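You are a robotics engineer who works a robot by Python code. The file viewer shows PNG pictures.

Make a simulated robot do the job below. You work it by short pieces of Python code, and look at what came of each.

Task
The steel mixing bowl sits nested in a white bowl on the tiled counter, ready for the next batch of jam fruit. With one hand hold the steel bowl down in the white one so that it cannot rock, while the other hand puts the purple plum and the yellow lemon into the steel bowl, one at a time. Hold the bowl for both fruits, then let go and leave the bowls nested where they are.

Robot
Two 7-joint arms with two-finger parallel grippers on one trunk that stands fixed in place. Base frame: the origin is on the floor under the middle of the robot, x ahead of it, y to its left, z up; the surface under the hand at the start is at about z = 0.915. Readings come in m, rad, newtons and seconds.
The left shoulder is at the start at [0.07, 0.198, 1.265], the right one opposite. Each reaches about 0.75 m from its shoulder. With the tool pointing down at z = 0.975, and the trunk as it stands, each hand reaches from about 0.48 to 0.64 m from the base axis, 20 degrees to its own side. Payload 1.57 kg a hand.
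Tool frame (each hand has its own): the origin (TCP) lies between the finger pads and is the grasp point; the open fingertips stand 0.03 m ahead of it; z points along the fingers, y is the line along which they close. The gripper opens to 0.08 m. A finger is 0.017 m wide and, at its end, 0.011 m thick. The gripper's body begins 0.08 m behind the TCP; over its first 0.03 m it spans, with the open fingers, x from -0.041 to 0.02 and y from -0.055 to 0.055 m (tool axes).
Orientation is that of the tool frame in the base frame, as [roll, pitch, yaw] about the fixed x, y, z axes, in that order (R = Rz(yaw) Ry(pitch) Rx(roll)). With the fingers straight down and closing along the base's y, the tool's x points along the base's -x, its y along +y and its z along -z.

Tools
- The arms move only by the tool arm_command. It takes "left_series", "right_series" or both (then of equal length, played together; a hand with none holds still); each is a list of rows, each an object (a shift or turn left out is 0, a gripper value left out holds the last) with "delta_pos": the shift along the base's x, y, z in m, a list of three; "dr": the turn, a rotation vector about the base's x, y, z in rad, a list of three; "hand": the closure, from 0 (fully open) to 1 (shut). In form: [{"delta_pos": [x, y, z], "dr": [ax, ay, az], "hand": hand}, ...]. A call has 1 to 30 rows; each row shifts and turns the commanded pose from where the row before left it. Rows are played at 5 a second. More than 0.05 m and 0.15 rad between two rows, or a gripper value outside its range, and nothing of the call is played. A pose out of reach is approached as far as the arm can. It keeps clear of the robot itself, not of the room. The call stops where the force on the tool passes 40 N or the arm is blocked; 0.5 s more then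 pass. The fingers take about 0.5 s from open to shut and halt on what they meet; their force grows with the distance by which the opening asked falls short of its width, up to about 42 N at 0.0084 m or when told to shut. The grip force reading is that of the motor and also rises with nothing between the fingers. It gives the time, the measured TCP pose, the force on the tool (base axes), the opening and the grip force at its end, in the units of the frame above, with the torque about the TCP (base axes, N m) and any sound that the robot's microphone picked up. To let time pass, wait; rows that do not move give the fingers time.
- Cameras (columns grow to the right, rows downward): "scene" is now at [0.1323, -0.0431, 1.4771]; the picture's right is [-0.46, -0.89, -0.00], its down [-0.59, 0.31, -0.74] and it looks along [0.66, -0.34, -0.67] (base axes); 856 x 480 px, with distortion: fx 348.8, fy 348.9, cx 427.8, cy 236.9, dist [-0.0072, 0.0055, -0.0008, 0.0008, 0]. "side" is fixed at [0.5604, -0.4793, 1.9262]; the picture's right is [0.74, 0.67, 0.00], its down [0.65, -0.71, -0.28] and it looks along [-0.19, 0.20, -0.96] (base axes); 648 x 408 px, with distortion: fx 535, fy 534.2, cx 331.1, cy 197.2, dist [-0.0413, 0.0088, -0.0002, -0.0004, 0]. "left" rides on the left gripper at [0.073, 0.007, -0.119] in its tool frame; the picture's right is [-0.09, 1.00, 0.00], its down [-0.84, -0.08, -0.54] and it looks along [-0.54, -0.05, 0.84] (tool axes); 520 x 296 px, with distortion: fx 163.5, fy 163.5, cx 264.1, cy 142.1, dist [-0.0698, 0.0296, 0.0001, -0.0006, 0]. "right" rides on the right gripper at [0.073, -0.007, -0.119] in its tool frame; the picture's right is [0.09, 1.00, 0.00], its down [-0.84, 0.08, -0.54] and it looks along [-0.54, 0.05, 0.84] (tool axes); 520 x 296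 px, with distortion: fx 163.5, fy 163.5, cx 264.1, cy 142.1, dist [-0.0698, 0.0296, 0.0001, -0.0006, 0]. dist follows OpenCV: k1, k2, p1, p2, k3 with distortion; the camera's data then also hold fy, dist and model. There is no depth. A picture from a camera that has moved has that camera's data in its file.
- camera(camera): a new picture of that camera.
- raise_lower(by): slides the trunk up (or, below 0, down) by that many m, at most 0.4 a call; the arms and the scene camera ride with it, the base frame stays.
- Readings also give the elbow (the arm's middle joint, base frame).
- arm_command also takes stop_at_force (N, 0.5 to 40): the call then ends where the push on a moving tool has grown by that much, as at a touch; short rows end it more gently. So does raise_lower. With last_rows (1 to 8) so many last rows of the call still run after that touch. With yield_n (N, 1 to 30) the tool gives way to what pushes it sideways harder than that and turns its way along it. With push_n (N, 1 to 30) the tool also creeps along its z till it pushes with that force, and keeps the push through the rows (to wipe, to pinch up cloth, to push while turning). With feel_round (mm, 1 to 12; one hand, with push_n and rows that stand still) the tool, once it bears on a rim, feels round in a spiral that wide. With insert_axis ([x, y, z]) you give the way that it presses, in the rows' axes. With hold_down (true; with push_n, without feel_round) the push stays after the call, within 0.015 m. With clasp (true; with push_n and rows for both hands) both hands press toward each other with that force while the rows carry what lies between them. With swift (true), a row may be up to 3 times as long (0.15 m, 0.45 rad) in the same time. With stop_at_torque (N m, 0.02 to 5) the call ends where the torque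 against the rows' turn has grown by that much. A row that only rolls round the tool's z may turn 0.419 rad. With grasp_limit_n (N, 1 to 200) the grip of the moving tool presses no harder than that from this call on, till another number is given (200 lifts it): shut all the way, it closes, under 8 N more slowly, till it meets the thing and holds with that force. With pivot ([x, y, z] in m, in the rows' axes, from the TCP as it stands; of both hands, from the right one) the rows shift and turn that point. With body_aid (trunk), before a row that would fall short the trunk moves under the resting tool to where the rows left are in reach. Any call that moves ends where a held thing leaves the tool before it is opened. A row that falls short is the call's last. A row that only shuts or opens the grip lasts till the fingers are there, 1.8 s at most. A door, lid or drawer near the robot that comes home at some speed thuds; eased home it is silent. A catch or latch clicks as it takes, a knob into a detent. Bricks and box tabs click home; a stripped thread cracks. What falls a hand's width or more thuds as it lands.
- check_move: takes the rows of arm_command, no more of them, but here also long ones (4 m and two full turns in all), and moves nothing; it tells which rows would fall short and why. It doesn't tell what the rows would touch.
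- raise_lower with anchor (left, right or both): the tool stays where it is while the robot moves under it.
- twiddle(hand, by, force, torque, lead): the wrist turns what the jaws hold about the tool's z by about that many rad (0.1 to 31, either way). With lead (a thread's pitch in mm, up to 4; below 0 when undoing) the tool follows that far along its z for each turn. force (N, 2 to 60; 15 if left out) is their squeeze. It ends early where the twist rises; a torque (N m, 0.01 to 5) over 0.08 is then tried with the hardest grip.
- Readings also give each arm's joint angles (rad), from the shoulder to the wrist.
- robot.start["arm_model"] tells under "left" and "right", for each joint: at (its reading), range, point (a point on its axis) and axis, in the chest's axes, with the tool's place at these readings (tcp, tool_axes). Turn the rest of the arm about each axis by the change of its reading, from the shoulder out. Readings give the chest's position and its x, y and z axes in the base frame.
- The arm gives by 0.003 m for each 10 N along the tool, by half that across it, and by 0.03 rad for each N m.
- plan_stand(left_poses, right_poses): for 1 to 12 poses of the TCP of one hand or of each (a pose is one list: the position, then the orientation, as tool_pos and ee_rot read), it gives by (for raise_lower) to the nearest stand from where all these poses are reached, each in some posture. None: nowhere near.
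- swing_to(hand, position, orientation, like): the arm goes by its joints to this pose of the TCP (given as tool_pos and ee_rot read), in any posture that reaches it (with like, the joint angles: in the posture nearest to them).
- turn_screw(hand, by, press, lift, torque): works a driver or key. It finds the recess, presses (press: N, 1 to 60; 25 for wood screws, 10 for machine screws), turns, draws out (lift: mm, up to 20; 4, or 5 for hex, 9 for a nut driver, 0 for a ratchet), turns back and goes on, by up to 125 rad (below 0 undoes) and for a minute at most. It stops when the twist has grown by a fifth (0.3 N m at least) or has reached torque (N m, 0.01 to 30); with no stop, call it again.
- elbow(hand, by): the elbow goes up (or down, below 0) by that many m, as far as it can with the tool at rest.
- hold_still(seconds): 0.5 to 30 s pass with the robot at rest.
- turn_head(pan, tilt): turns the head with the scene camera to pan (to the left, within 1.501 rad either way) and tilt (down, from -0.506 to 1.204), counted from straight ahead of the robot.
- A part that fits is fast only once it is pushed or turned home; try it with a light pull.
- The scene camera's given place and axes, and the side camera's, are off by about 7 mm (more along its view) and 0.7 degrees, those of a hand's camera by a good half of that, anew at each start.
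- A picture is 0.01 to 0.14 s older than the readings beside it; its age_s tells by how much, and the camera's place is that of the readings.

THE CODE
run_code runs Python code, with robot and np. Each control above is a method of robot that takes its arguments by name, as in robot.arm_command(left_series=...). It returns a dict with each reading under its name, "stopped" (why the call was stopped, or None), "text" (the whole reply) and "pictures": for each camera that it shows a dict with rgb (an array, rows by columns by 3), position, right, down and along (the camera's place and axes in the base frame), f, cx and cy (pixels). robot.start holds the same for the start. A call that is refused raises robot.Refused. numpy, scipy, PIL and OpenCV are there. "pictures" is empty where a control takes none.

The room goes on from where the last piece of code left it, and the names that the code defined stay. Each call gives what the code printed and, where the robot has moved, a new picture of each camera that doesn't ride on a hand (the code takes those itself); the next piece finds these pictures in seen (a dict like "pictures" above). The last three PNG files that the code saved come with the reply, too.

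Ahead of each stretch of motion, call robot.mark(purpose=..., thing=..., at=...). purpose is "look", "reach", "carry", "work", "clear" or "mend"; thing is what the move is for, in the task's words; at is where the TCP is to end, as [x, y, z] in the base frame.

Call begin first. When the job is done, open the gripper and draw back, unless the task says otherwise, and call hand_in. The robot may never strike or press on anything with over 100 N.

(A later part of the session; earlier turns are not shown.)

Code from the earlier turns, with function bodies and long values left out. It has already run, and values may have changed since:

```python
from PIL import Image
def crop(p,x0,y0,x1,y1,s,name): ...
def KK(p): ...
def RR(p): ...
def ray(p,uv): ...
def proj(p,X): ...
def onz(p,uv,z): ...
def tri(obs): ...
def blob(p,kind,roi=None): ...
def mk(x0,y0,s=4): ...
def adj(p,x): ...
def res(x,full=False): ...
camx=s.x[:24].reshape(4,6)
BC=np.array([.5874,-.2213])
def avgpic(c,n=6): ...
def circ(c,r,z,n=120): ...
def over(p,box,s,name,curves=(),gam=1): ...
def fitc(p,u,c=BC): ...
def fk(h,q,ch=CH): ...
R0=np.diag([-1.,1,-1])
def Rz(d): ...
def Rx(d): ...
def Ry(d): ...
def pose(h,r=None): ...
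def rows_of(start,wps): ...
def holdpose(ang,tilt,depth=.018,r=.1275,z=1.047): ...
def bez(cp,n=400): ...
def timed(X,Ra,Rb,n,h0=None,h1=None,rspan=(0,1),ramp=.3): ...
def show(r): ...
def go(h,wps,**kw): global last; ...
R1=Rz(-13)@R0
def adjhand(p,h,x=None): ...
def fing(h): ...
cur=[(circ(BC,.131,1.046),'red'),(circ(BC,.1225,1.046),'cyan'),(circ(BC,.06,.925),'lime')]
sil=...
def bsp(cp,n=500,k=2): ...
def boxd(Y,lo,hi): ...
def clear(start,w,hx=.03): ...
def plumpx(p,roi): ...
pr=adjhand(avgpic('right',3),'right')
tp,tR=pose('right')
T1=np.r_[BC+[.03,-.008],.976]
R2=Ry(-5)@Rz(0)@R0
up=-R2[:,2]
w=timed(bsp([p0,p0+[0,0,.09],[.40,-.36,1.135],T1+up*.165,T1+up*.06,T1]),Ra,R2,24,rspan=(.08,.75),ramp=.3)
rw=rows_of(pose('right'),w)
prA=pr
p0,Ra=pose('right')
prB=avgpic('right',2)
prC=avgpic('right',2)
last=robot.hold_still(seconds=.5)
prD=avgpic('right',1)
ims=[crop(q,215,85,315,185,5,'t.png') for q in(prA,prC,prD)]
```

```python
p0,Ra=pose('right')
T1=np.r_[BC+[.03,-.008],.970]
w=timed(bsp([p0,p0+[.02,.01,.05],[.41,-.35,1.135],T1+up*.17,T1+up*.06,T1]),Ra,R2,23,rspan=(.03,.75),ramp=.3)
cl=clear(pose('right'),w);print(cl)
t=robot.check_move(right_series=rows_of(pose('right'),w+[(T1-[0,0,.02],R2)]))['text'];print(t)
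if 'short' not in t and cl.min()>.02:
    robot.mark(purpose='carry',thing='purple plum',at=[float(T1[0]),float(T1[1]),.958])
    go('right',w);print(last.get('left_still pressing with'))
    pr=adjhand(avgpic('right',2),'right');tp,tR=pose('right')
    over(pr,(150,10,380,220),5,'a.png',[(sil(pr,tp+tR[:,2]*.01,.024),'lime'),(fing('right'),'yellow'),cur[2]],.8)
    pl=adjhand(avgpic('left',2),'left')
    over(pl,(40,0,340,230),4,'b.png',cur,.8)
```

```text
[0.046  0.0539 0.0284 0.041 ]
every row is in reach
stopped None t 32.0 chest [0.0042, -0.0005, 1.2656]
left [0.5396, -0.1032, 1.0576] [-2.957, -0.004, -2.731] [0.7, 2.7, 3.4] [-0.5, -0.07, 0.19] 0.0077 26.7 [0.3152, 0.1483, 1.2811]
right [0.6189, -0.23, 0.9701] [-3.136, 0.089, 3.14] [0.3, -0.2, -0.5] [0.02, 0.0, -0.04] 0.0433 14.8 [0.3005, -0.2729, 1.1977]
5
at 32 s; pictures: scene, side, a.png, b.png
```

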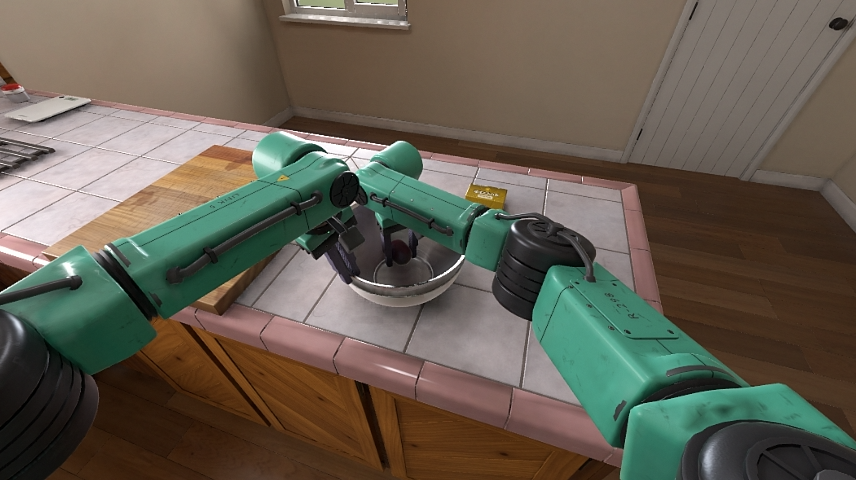

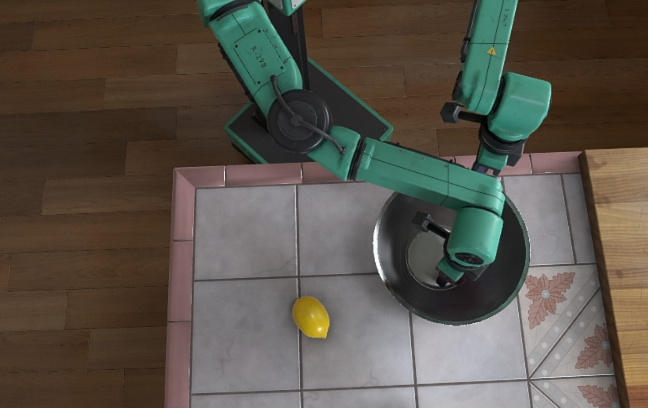

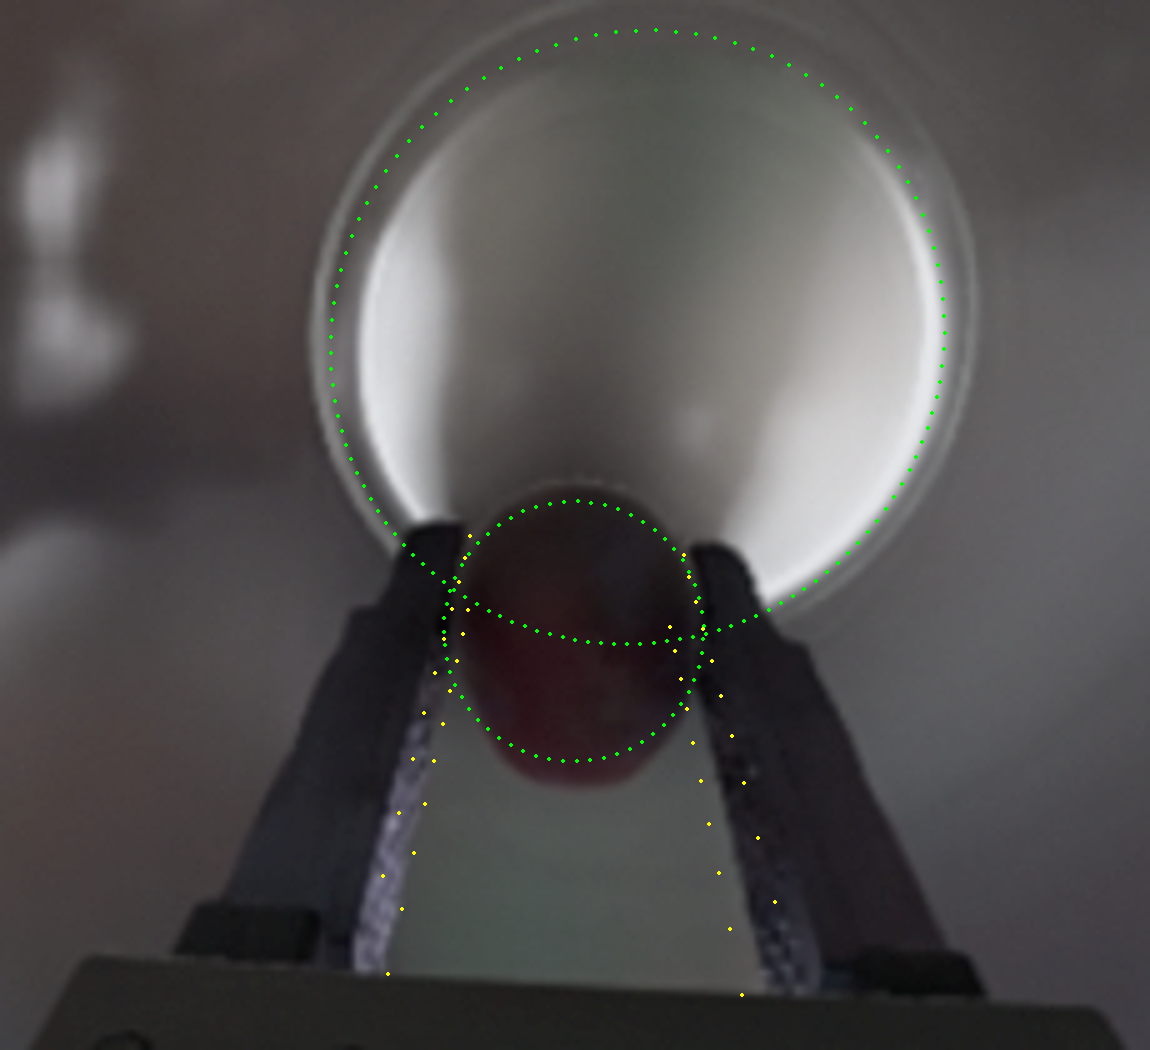

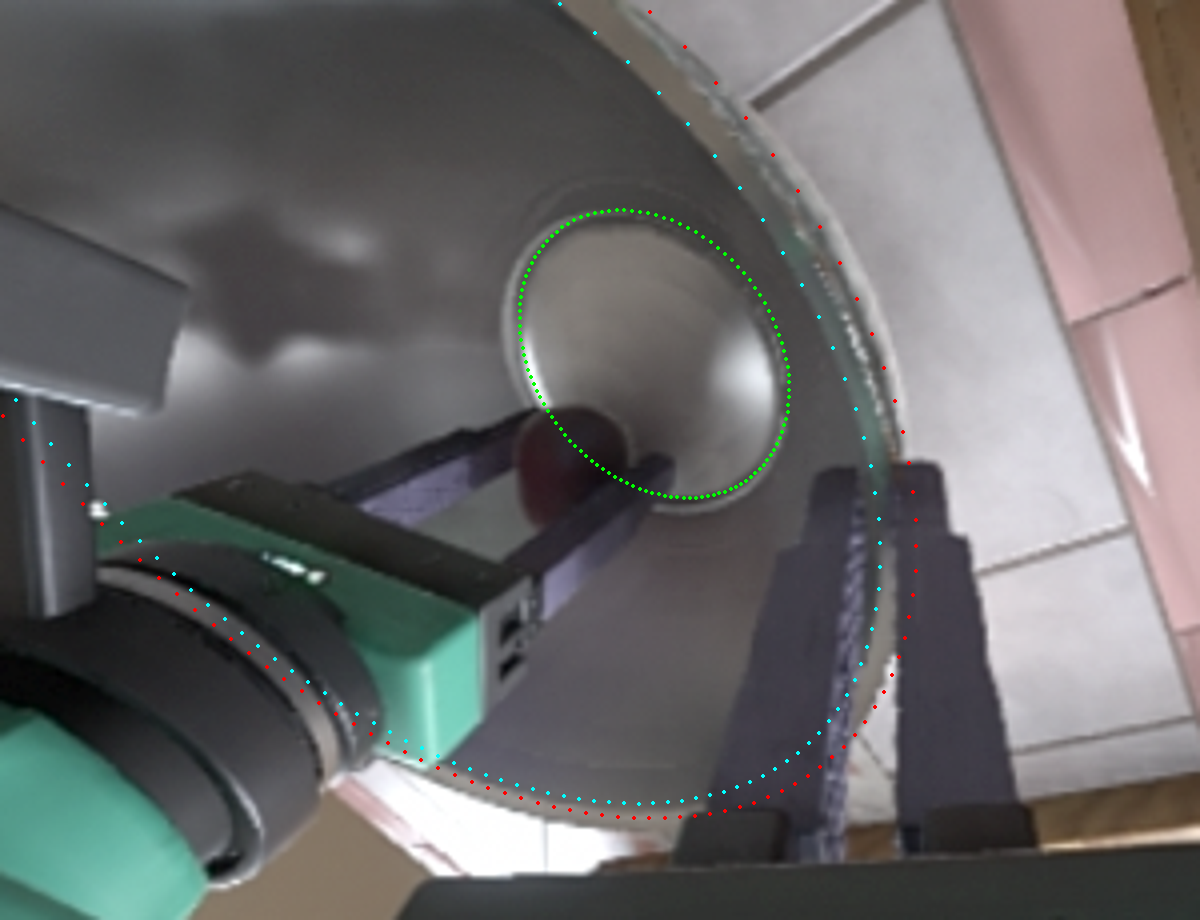

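```python
last=robot.arm_command(right_series=[{'delta_pos':[0,0,-.0025]}]*8,stop_at_force=1.5);show(last);print(last.get('left_still pressing with'))
pl=adjhand(avgpic('left',2),'left')
over(pl,(130,30,270,170),7,'b.png',cur,.7)
```

```text
stopped stopped in row 5 (right hand): the force on the tool changed by as much as was asked; the commanded pose now lies on the row's line, as far along as the tool got t 33.5 chest [0.0039, -0.0004, 1.2656]
left [0.5395, -0.1032, 1.0576] [-2.957, -0.002, -2.731] [1.6, 2.0, 5.9] [-0.38, -0.12, 0.24] 0.0077 26.6 [0.3178, 0.1455, 1.2782]
right [0.6182, -0.228, 0.962] [-3.136, 0.089, 3.139] [-0.2, 0.8, 0.4] [0.04, 0.01, 0.0] 0.0433 14.3 [0.3, -0.2694, 1.1951]
5
at 34 s; pictures: scene, side, b.png
```

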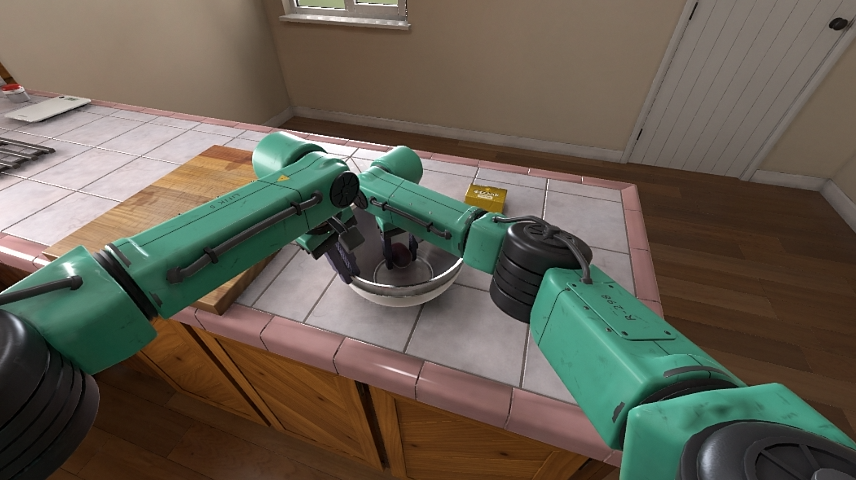

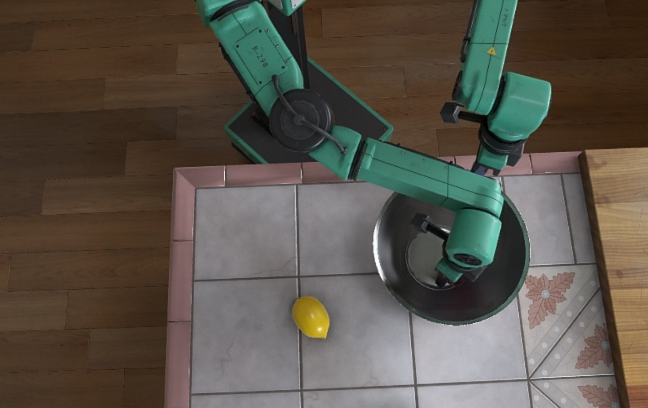

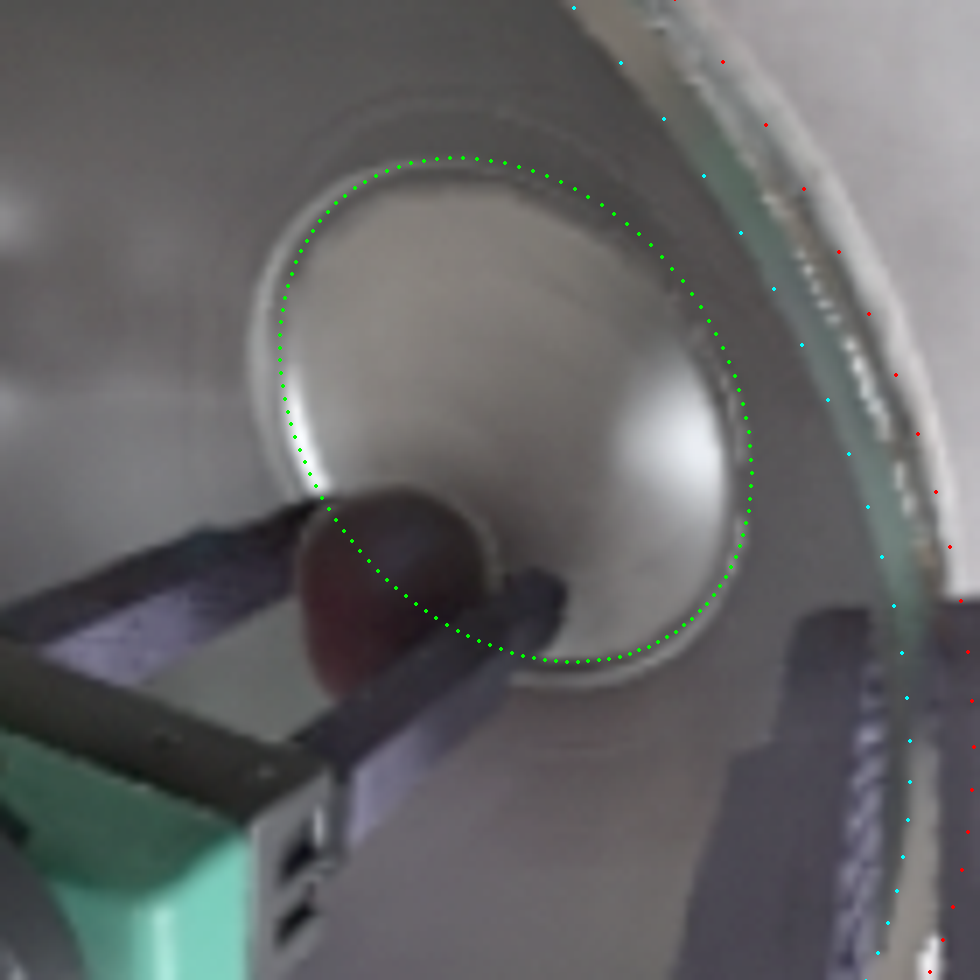

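```python
p0,Ra=pose('right');LE=np.array([.4872,-.4648,.949]);pre=np.r_[LE[:2],1.015]
w=timed(bsp([p0,p0+up*.07,p0+up*.16+[0,-.005,0],np.r_[LE[:2]+[.005,.02],1.125],pre+[0,0,.04],pre]),Ra,R1,17,.22,0,rspan=(.25,.9),ramp=.25)
w=[(p,R,(.22 if i<6 else 0)) for i,(p,R,h) in enumerate(w)]
cl=clear(pose('right'),w,hx=.01);rw=rows_of(pose('right'),w);print(cl,max(np.linalg.norm(r['delta_pos']) for r in rw))
t=robot.check_move(right_series=rows_of(pose('right'),w+[(LE,R1)]))['text'];print(t)
if 'short' not in t and cl.min()>.02:
    robot.mark(purpose='clear',thing='purple plum',at=[float(v) for v in p0])
    last=robot.arm_command(right_series=[{'hand':.22}]);show(last)
    if last['right_finger_gap']>.057:
        robot.mark(purpose='reach',thing='yellow lemon',at=[float(v) for v in LE])
        go('right',w);print(last.get('left_still pressing with'))
    pr=adjhand(avgpic('right',2),'right');tp,tR=pose('right')
    over(pr,(170,30,360,200),6,'a.png',[(sil(pr,np.r_[tp[:2],.942],.028),'lime'),(fing('right'),'yellow'),(np.array([tp+tR[:,2]*(tp[2]-.942)+tR[:,0]*d for d in np.linspace(-.04,.04,9)]),'cyan')],.8)
    pl=adjhand(avgpic('left',2),'left')
    over(pl,(130,30,270,170),7,'b.png',cur,.7)
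    pd=adj(avgpic('side',3),camx[1]);over(pd,(360,140,550,335),5,'c.png',cur,.8)
```

```text
[0.0361 0.0397 0.0287 0.0399] 0.03398670105105256
every row is in reach
stopped None t 34.4 chest [0.0047, 0.0004, 1.2648]
left [0.5409, -0.1053, 1.0562] [-2.947, -0.006, -2.735] [2.1, -2.2, 5.4] [-0.59, -0.06, 0.15] 0.0077 27.2 [0.3164, 0.1466, 1.276]
right [0.6176, -0.2251, 0.9628] [3.14, 0.087, -3.138] [-1.6, 6.9, 0.8] [0.15, 0.03, 0.01] 0.0616 0.1 [0.3, -0.2694, 1.1951]
stopped None t 39.0 chest [0.0031, -0.002, 1.2671]
left [0.5405, -0.1056, 1.0565] [-2.952, -0.006, -2.734] [0.4, 0.9, 4.7] [-0.49, -0.13, 0.22] 0.0077 27.1 [0.3171, 0.1455, 1.2803]
right [0.4867, -0.4697, 1.0142] [-3.137, 0.004, 2.906] [0.0, 0.7, 0.5] [0.01, 0.01, -0.02] 0.0799 0.1 [0.1914, -0.4132, 1.223]
5
at 39 s; pictures: scene, side, a.png, b.png, c.png
```

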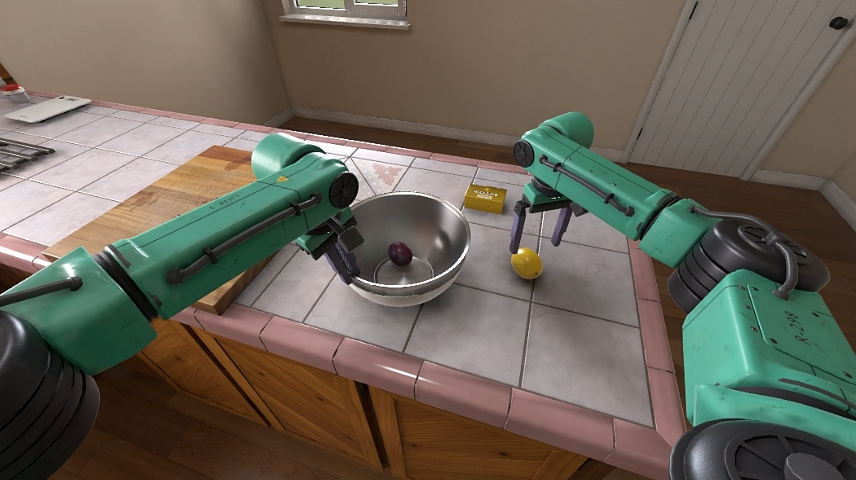

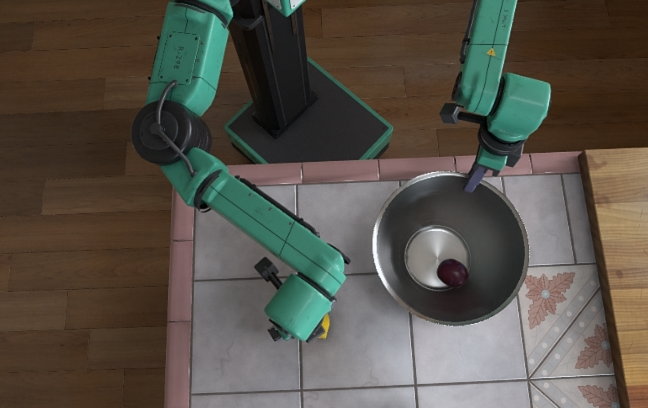

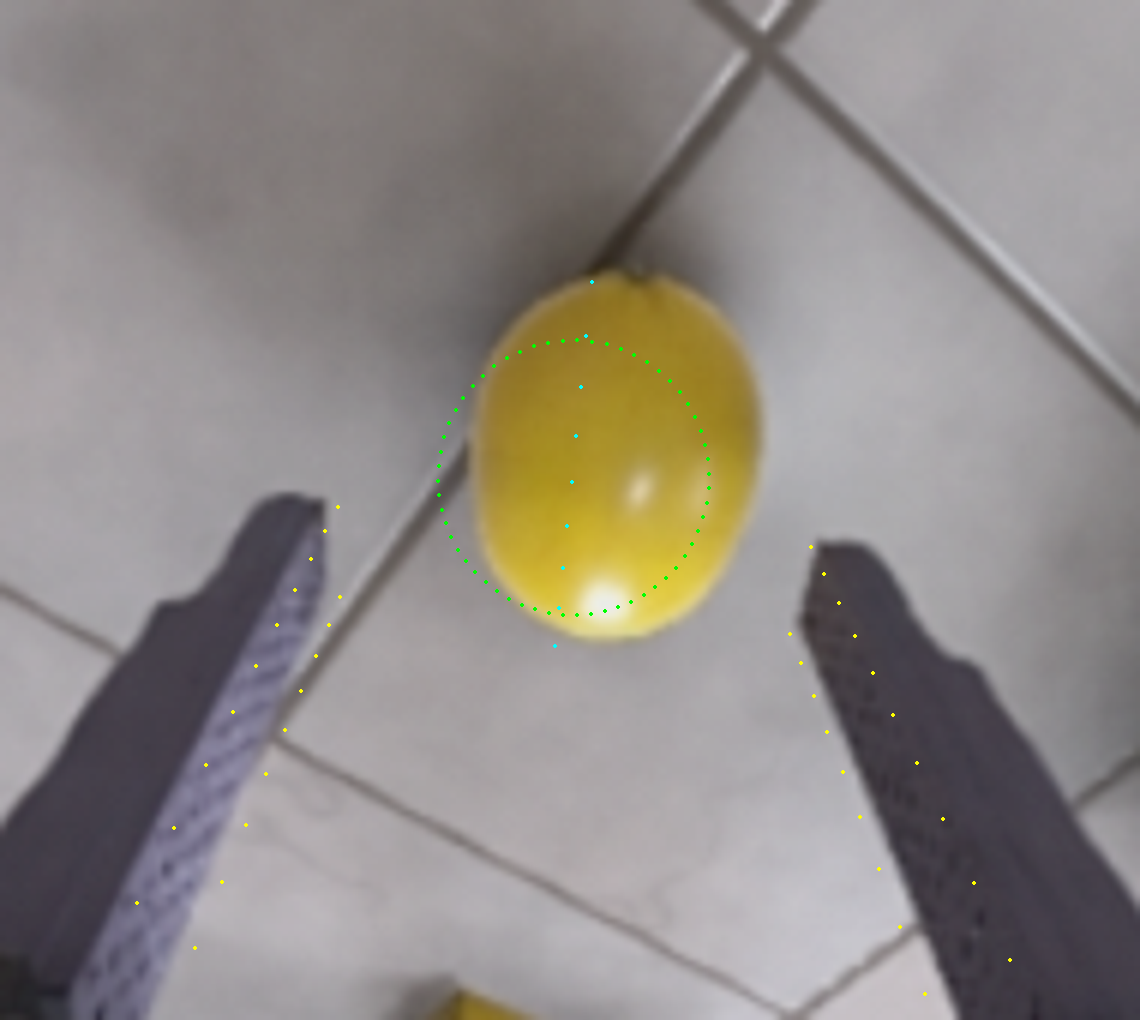

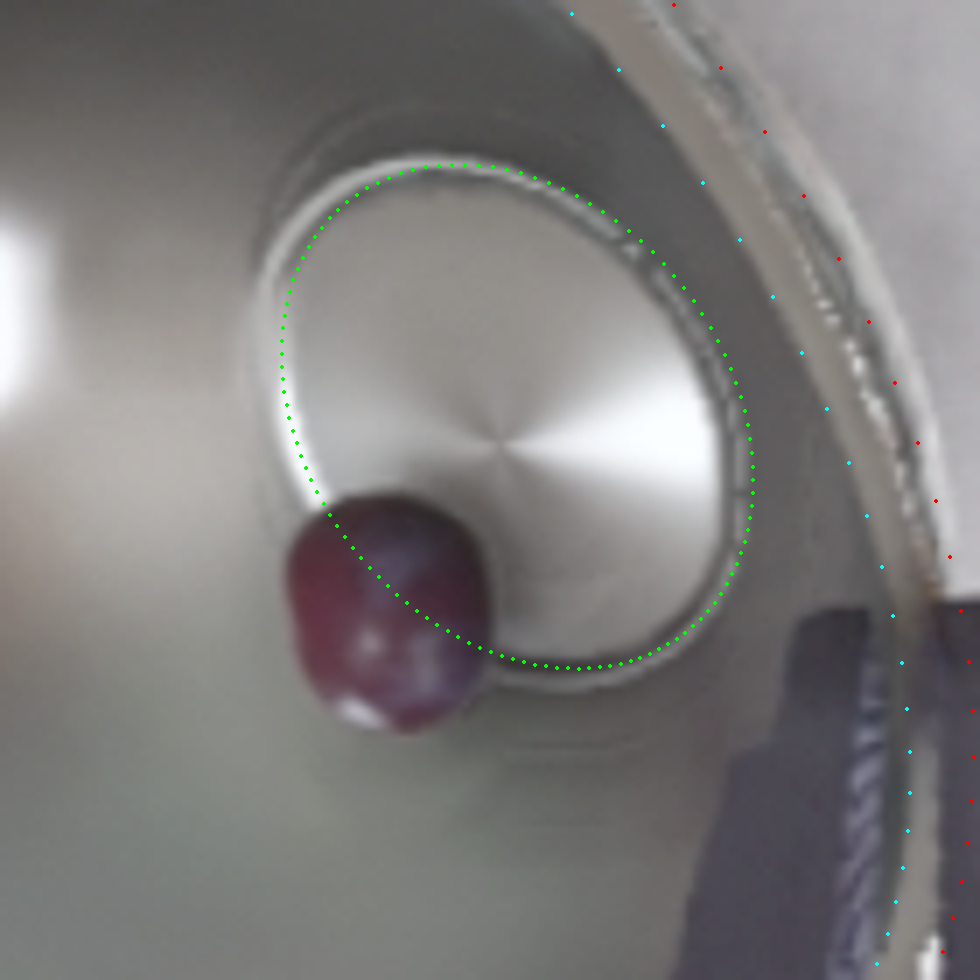

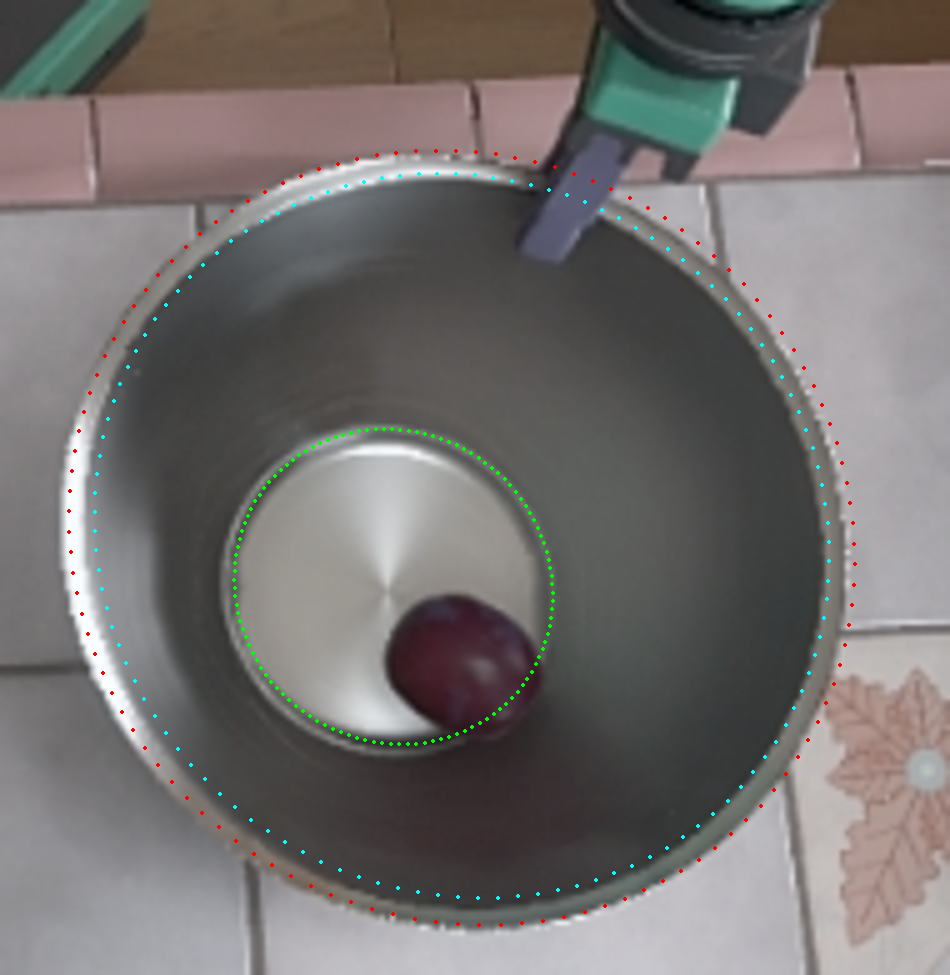

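```python
BC2=np.array([.587,-.2245])
m5=mk(360,140,5);m7=mk(130,30,7)
print('plum',tri([(pd,m5(465,666)),(pl,m7(390,612))]),'floor',tri([(pd,m5(387,592)),(pl,m7(501,446))]))
p0,Ra=pose('right');LE=np.r_[(p0+Ra[:,1]*.0088+Ra[:,0]*.0045)[:2],.955];print(LE)
robot.mark(purpose='reach',thing='yellow lemon',at=[float(v) for v in LE])
go('right',timed(bez([p0,np.r_[LE[:2],1.0],np.r_[LE[:2],.985],LE]),Ra,R1,6),grasp_limit_n=22)
pr=adjhand(avgpic('right',3),'right');tp,tR=pose('right');print(tp-LE)
over(pr,(170,30,360,200),6,'a.png',[(sil(pr,np.r_[tp[:2],.943],.028),'lime'),(fing('right'),'yellow'),(np.array([tp+tR[:,2]*(tp[2]-.943)+tR[:,0]*d for d in np.linspace(-.04,.04,9)]),'cyan')],.8)
over(adj(avgpic('scene',3),camx[0]),(480,205,580,305),8,'b.png',[],.7)
```

```text
plum (array([ 0.6253, -0.2339,  0.9534]), [array([0.3, 0. ]), array([-0.1, -0.3])]) floor (array([ 0.5882, -0.2247,  0.9247]), [array([0.5, 0.1]), array([-0.2, -0.6])])
[ 0.4844 -0.4601  0.955 ]
stopped None t 40.5 chest [0.0031, -0.002, 1.2671]
left [0.5405, -0.1056, 1.0565] [-2.952, -0.006, -2.734] [0.3, 0.5, 4.3] [-0.52, -0.16, 0.2] 0.0077 27.0 [0.3171, 0.1455, 1.2803]
right [0.4844, -0.4604, 0.9537] [-3.139, -0.003, 2.916] [0.0, -0.1, -0.3] [0.0, -0.03, -0.03] 0.0799 0.1 [0.1884, -0.4088, 1.2028]
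[ 0.     -0.0003 -0.0013]
at 40 s; pictures: scene, side, a.png, b.png
```

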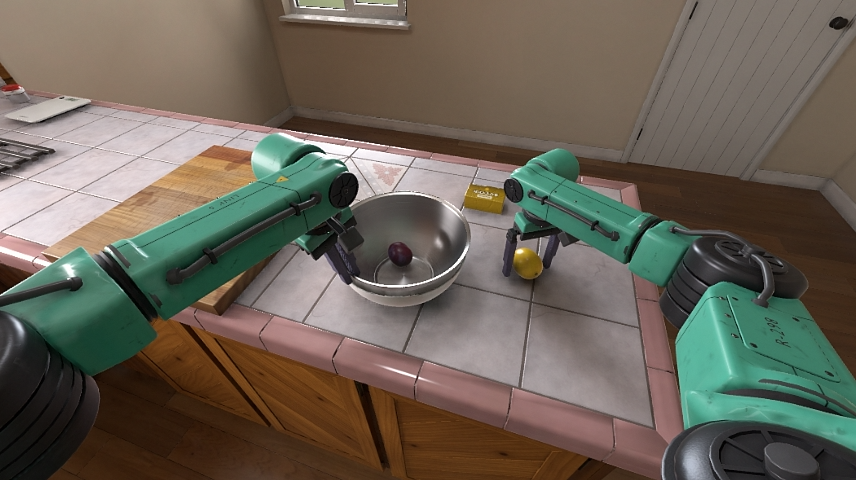

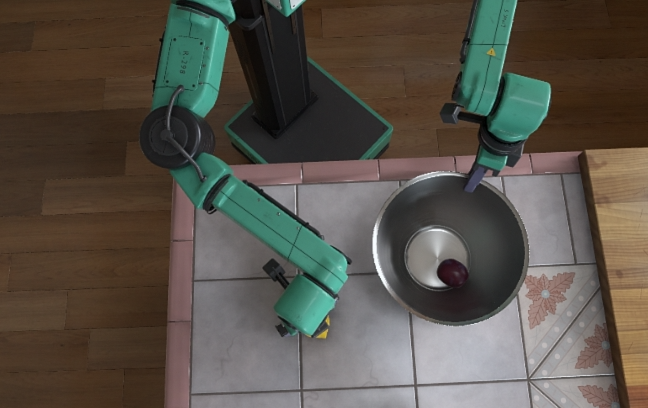

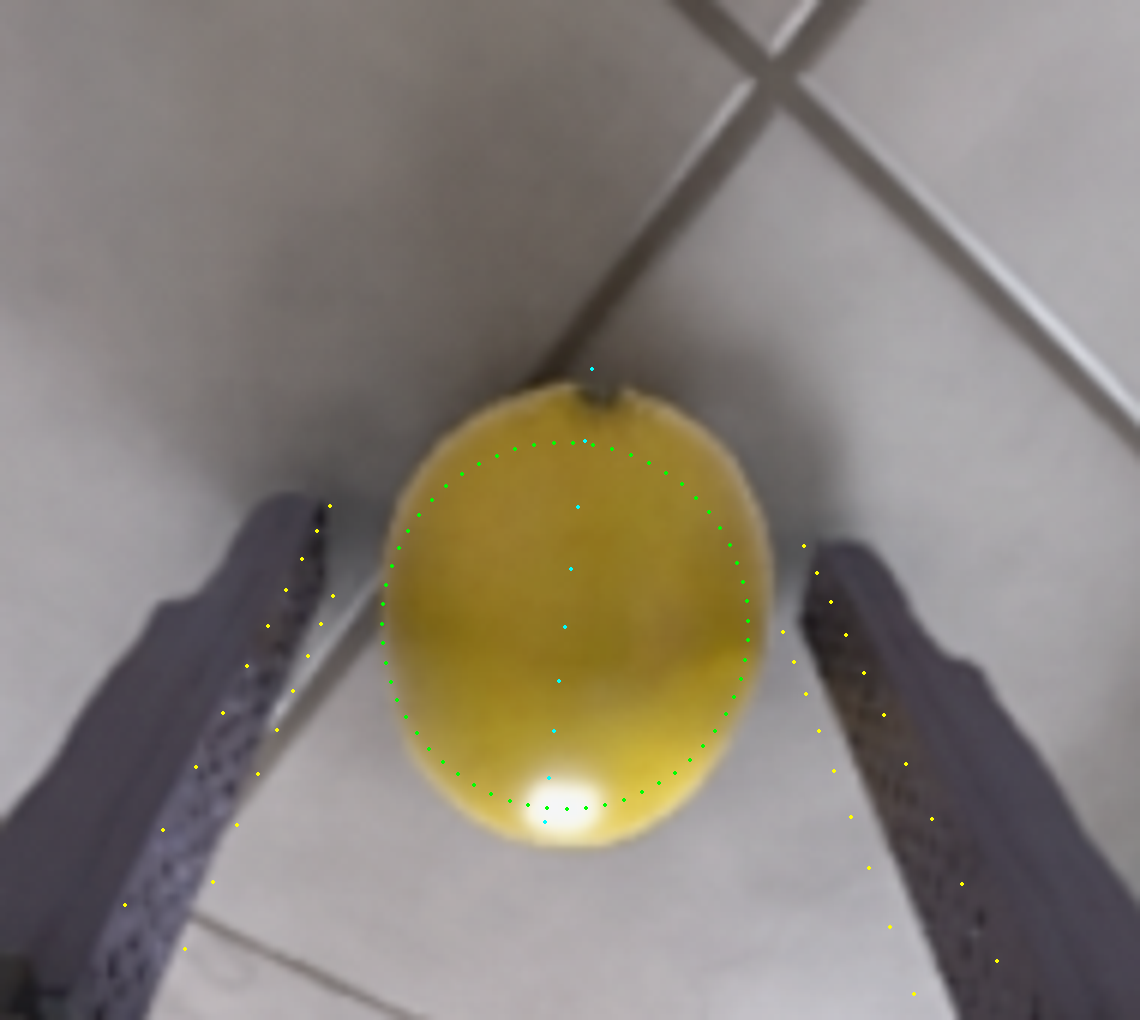

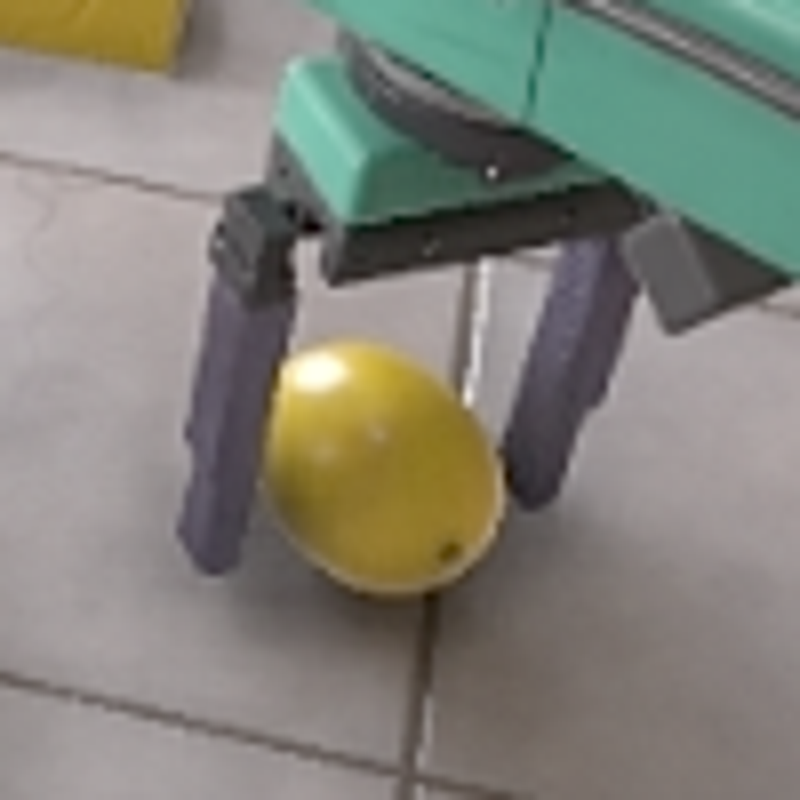

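```python
p0,Ra=pose('right')
last=robot.arm_command(right_series=[{'delta_pos':[float(v) for v in Ra[:,1]*.0012],'hand':.18},{'hand':1.0},{'hand':1.0},{'hand':1.0}],grasp_limit_n=22);show(last)
prA=adjhand(avgpic('right',2),'right');tp,tR=pose('right')
over(prA,(170,30,360,200),6,'a.png',[(sil(prA,np.r_[tp[:2],.943],.028),'lime'),(fing('right'),'yellow')],.8)
pd=adj(avgpic('side',2),camx[1])
wr=tp-tR[:,2]*.21;lp,lR=pose('left')
over(pd,(170,60,570,360),3,'b.png',[(circ(wr,.05,wr[2],30),'lime'),(circ(wr,.08,wr[2],40),'yellow'),(np.array([lp+lR@[x,y,-.1] for x in(-.041,.02) for y in np.linspace(-.055,.055,8)]),'red')],.8)
BC2=np.array([.5876,-.2245]);YAW=37
R3=Rz(YAW)@R0;T2=np.r_[BC2-.038*np.array([np.cos(np.radians(35)),np.sin(np.radians(35))]),.982];print(T2)
p0,Ra=pose('right')
w=timed(bsp([p0,p0+[0,0,.10],p0+[.012,.045,.178],T2+[-.003,-.01,.155],T2+[0,0,.07],T2]),Ra,R3,24,rspan=(.1,.75),ramp=.3)
print(clear(pose('right'),w+[(T2-[0,0,.016],R3)],hx=.05))
print(robot.check_move(right_series=rows_of(pose('right'),w+[(T2-[0,0,.02],R3)]))['text'])
```

```text
stopped None t 42.8 chest [0.003, -0.0018, 1.2671]
left [0.5406, -0.1055, 1.0564] [-2.952, -0.006, -2.734] [-0.1, 0.3, 5.3] [-0.45, -0.16, 0.19] 0.0077 27.5 [0.3152, 0.1508, 1.2802]
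right [0.482, -0.4583, 0.9541] [3.141, -0.003, 2.916] [-0.4, -0.5, 0.1] [0.03, 0.01, -0.01] 0.0538 19.7 [0.1902, -0.4096, 1.2021]
[ 0.5565 -0.2463  0.982 ]
[0.0232 0.0458 0.0309 0.023 ]
every row is in reach
at 43 s; pictures: scene, side, a.png, b.png
```

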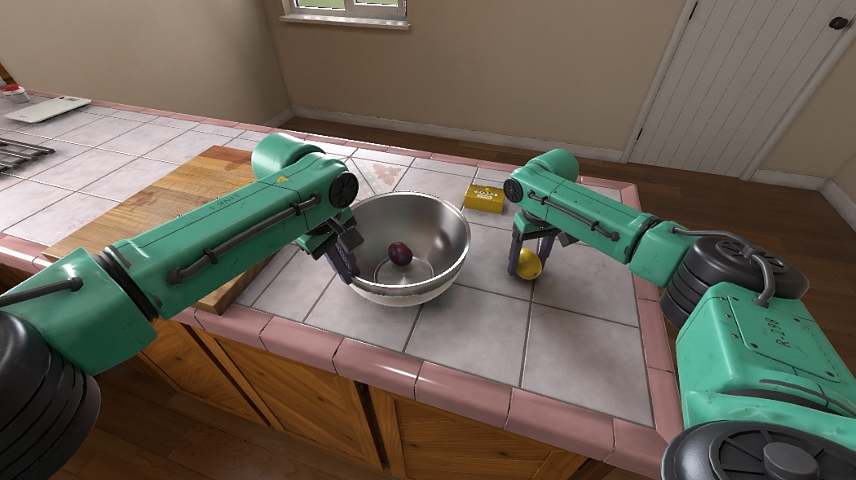

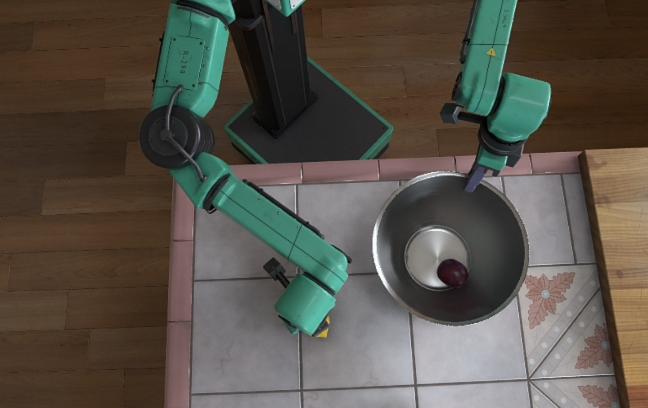

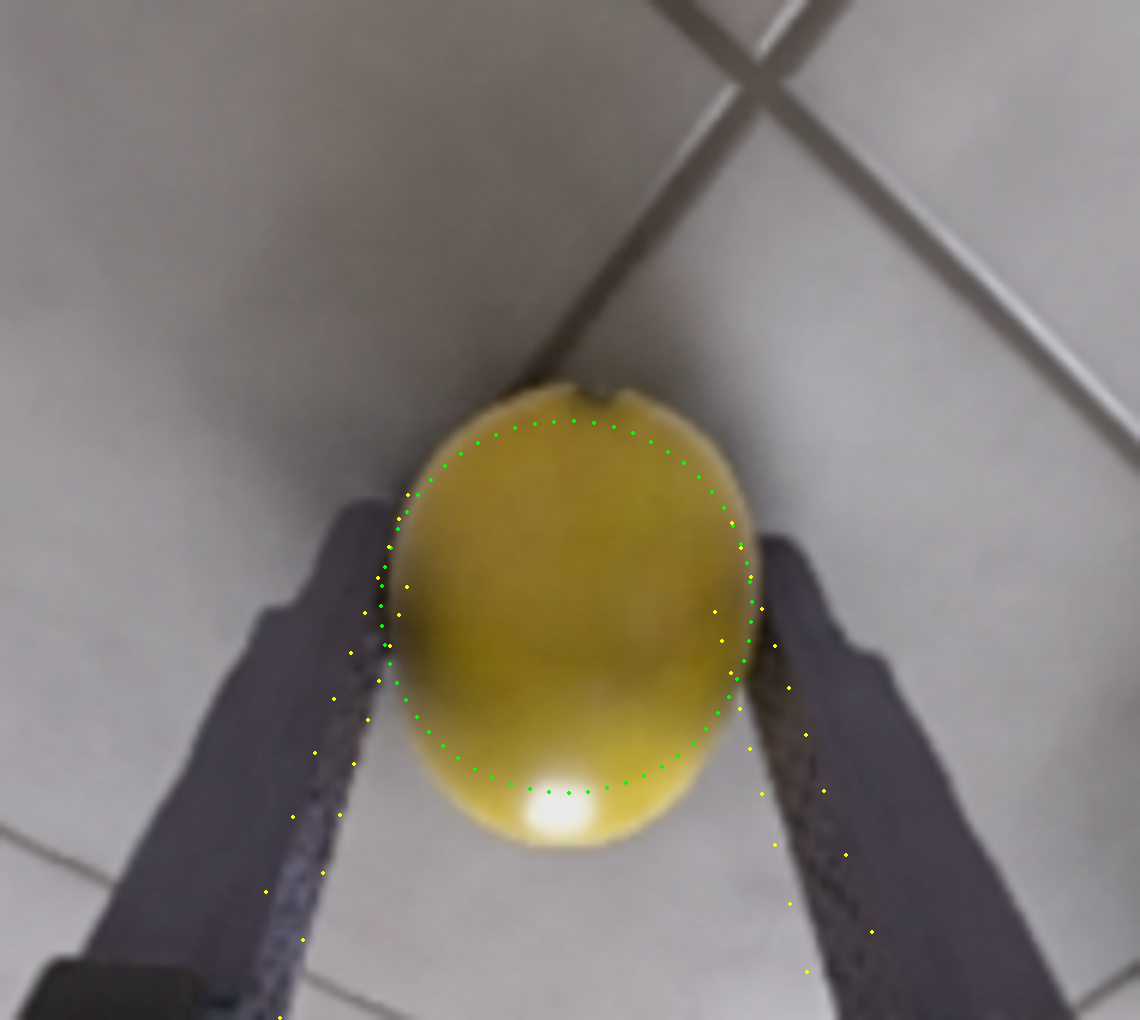

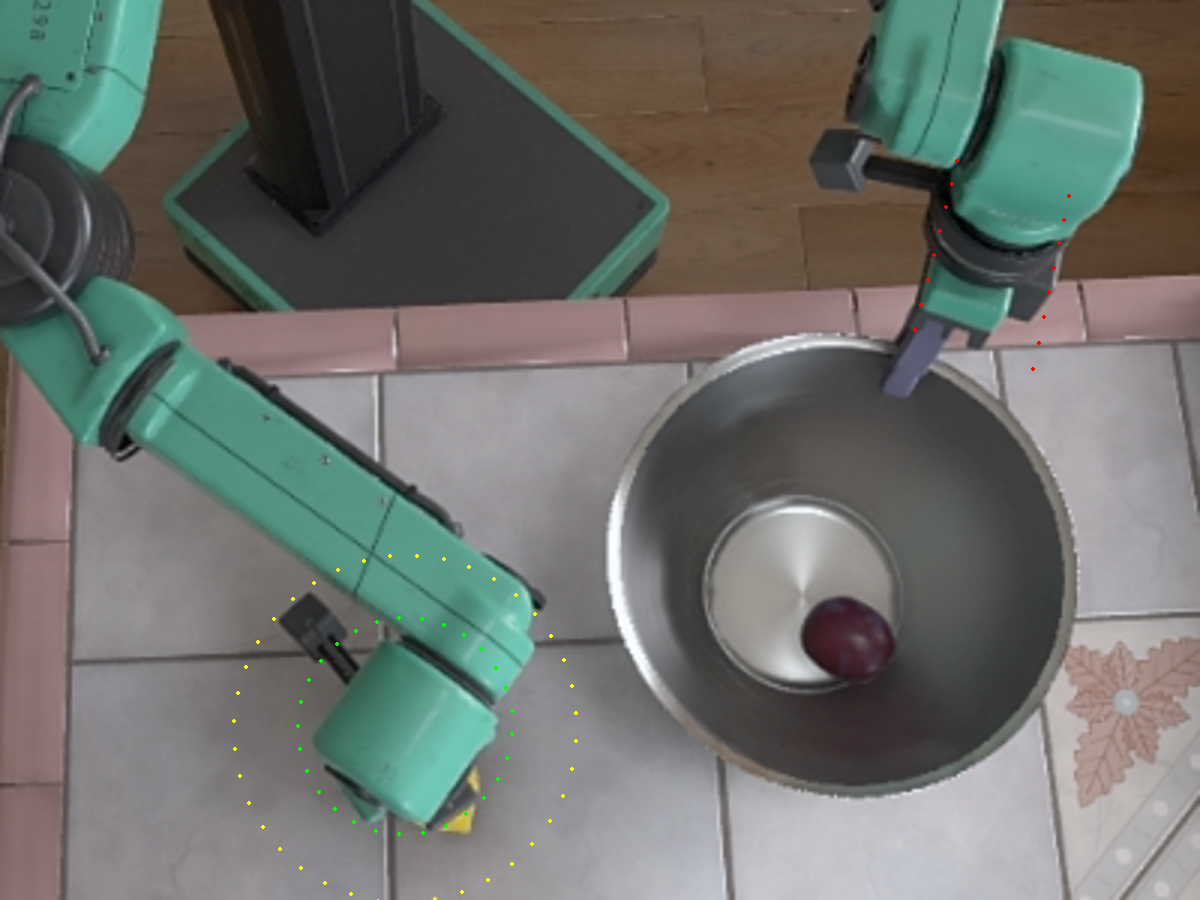

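```python
p0,Ra=pose('right')
w=timed(bsp([p0,p0+[0,0,.10],p0+[.012,.045,.184],T2+[-.003,-.008,.162],T2+[0,0,.07],T2]),Ra,R3,24,rspan=(.1,.75),ramp=.3)
print(clear(pose('right'),w,hx=.05))
robot.mark(purpose='carry',thing='yellow lemon',at=[float(T2[0]),float(T2[1]),.968])
go('right',w);print(last.get('left_still pressing with'))
cur=[(circ(BC2,.131,1.046),'red'),(circ(BC2,.1225,1.046),'cyan'),(circ(BC2,.06,.926),'lime')]
pr=adjhand(avgpic('right',2),'right');tp,tR=pose('right')
over(pr,(150,10,380,220),5,'a.png',[(fing('right'),'yellow'),cur[2]],.7)
pl=adjhand(avgpic('left',2),'left')
over(pl,(40,0,340,230),4,'b.png',cur,.7)
```

```text
[0.0243 0.0469 0.034  0.039 ]
stopped None t 48.0 chest [0.0039, -0.0016, 1.2653]
left [0.5407, -0.1055, 1.0564] [-2.952, -0.006, -2.734] [0.8, 0.7, 4.9] [-0.47, -0.13, 0.19] 0.0077 27.8 [0.3152, 0.1508, 1.2802]
right [0.5589, -0.2471, 0.9828] [-3.141, 0.006, -2.495] [-0.4, 0.1, -1.2] [0.0, 0.0, -0.02] 0.0538 20.1 [0.2737, -0.3374, 1.2044]
5
at 48 s; pictures: scene, side, a.png, b.png
```

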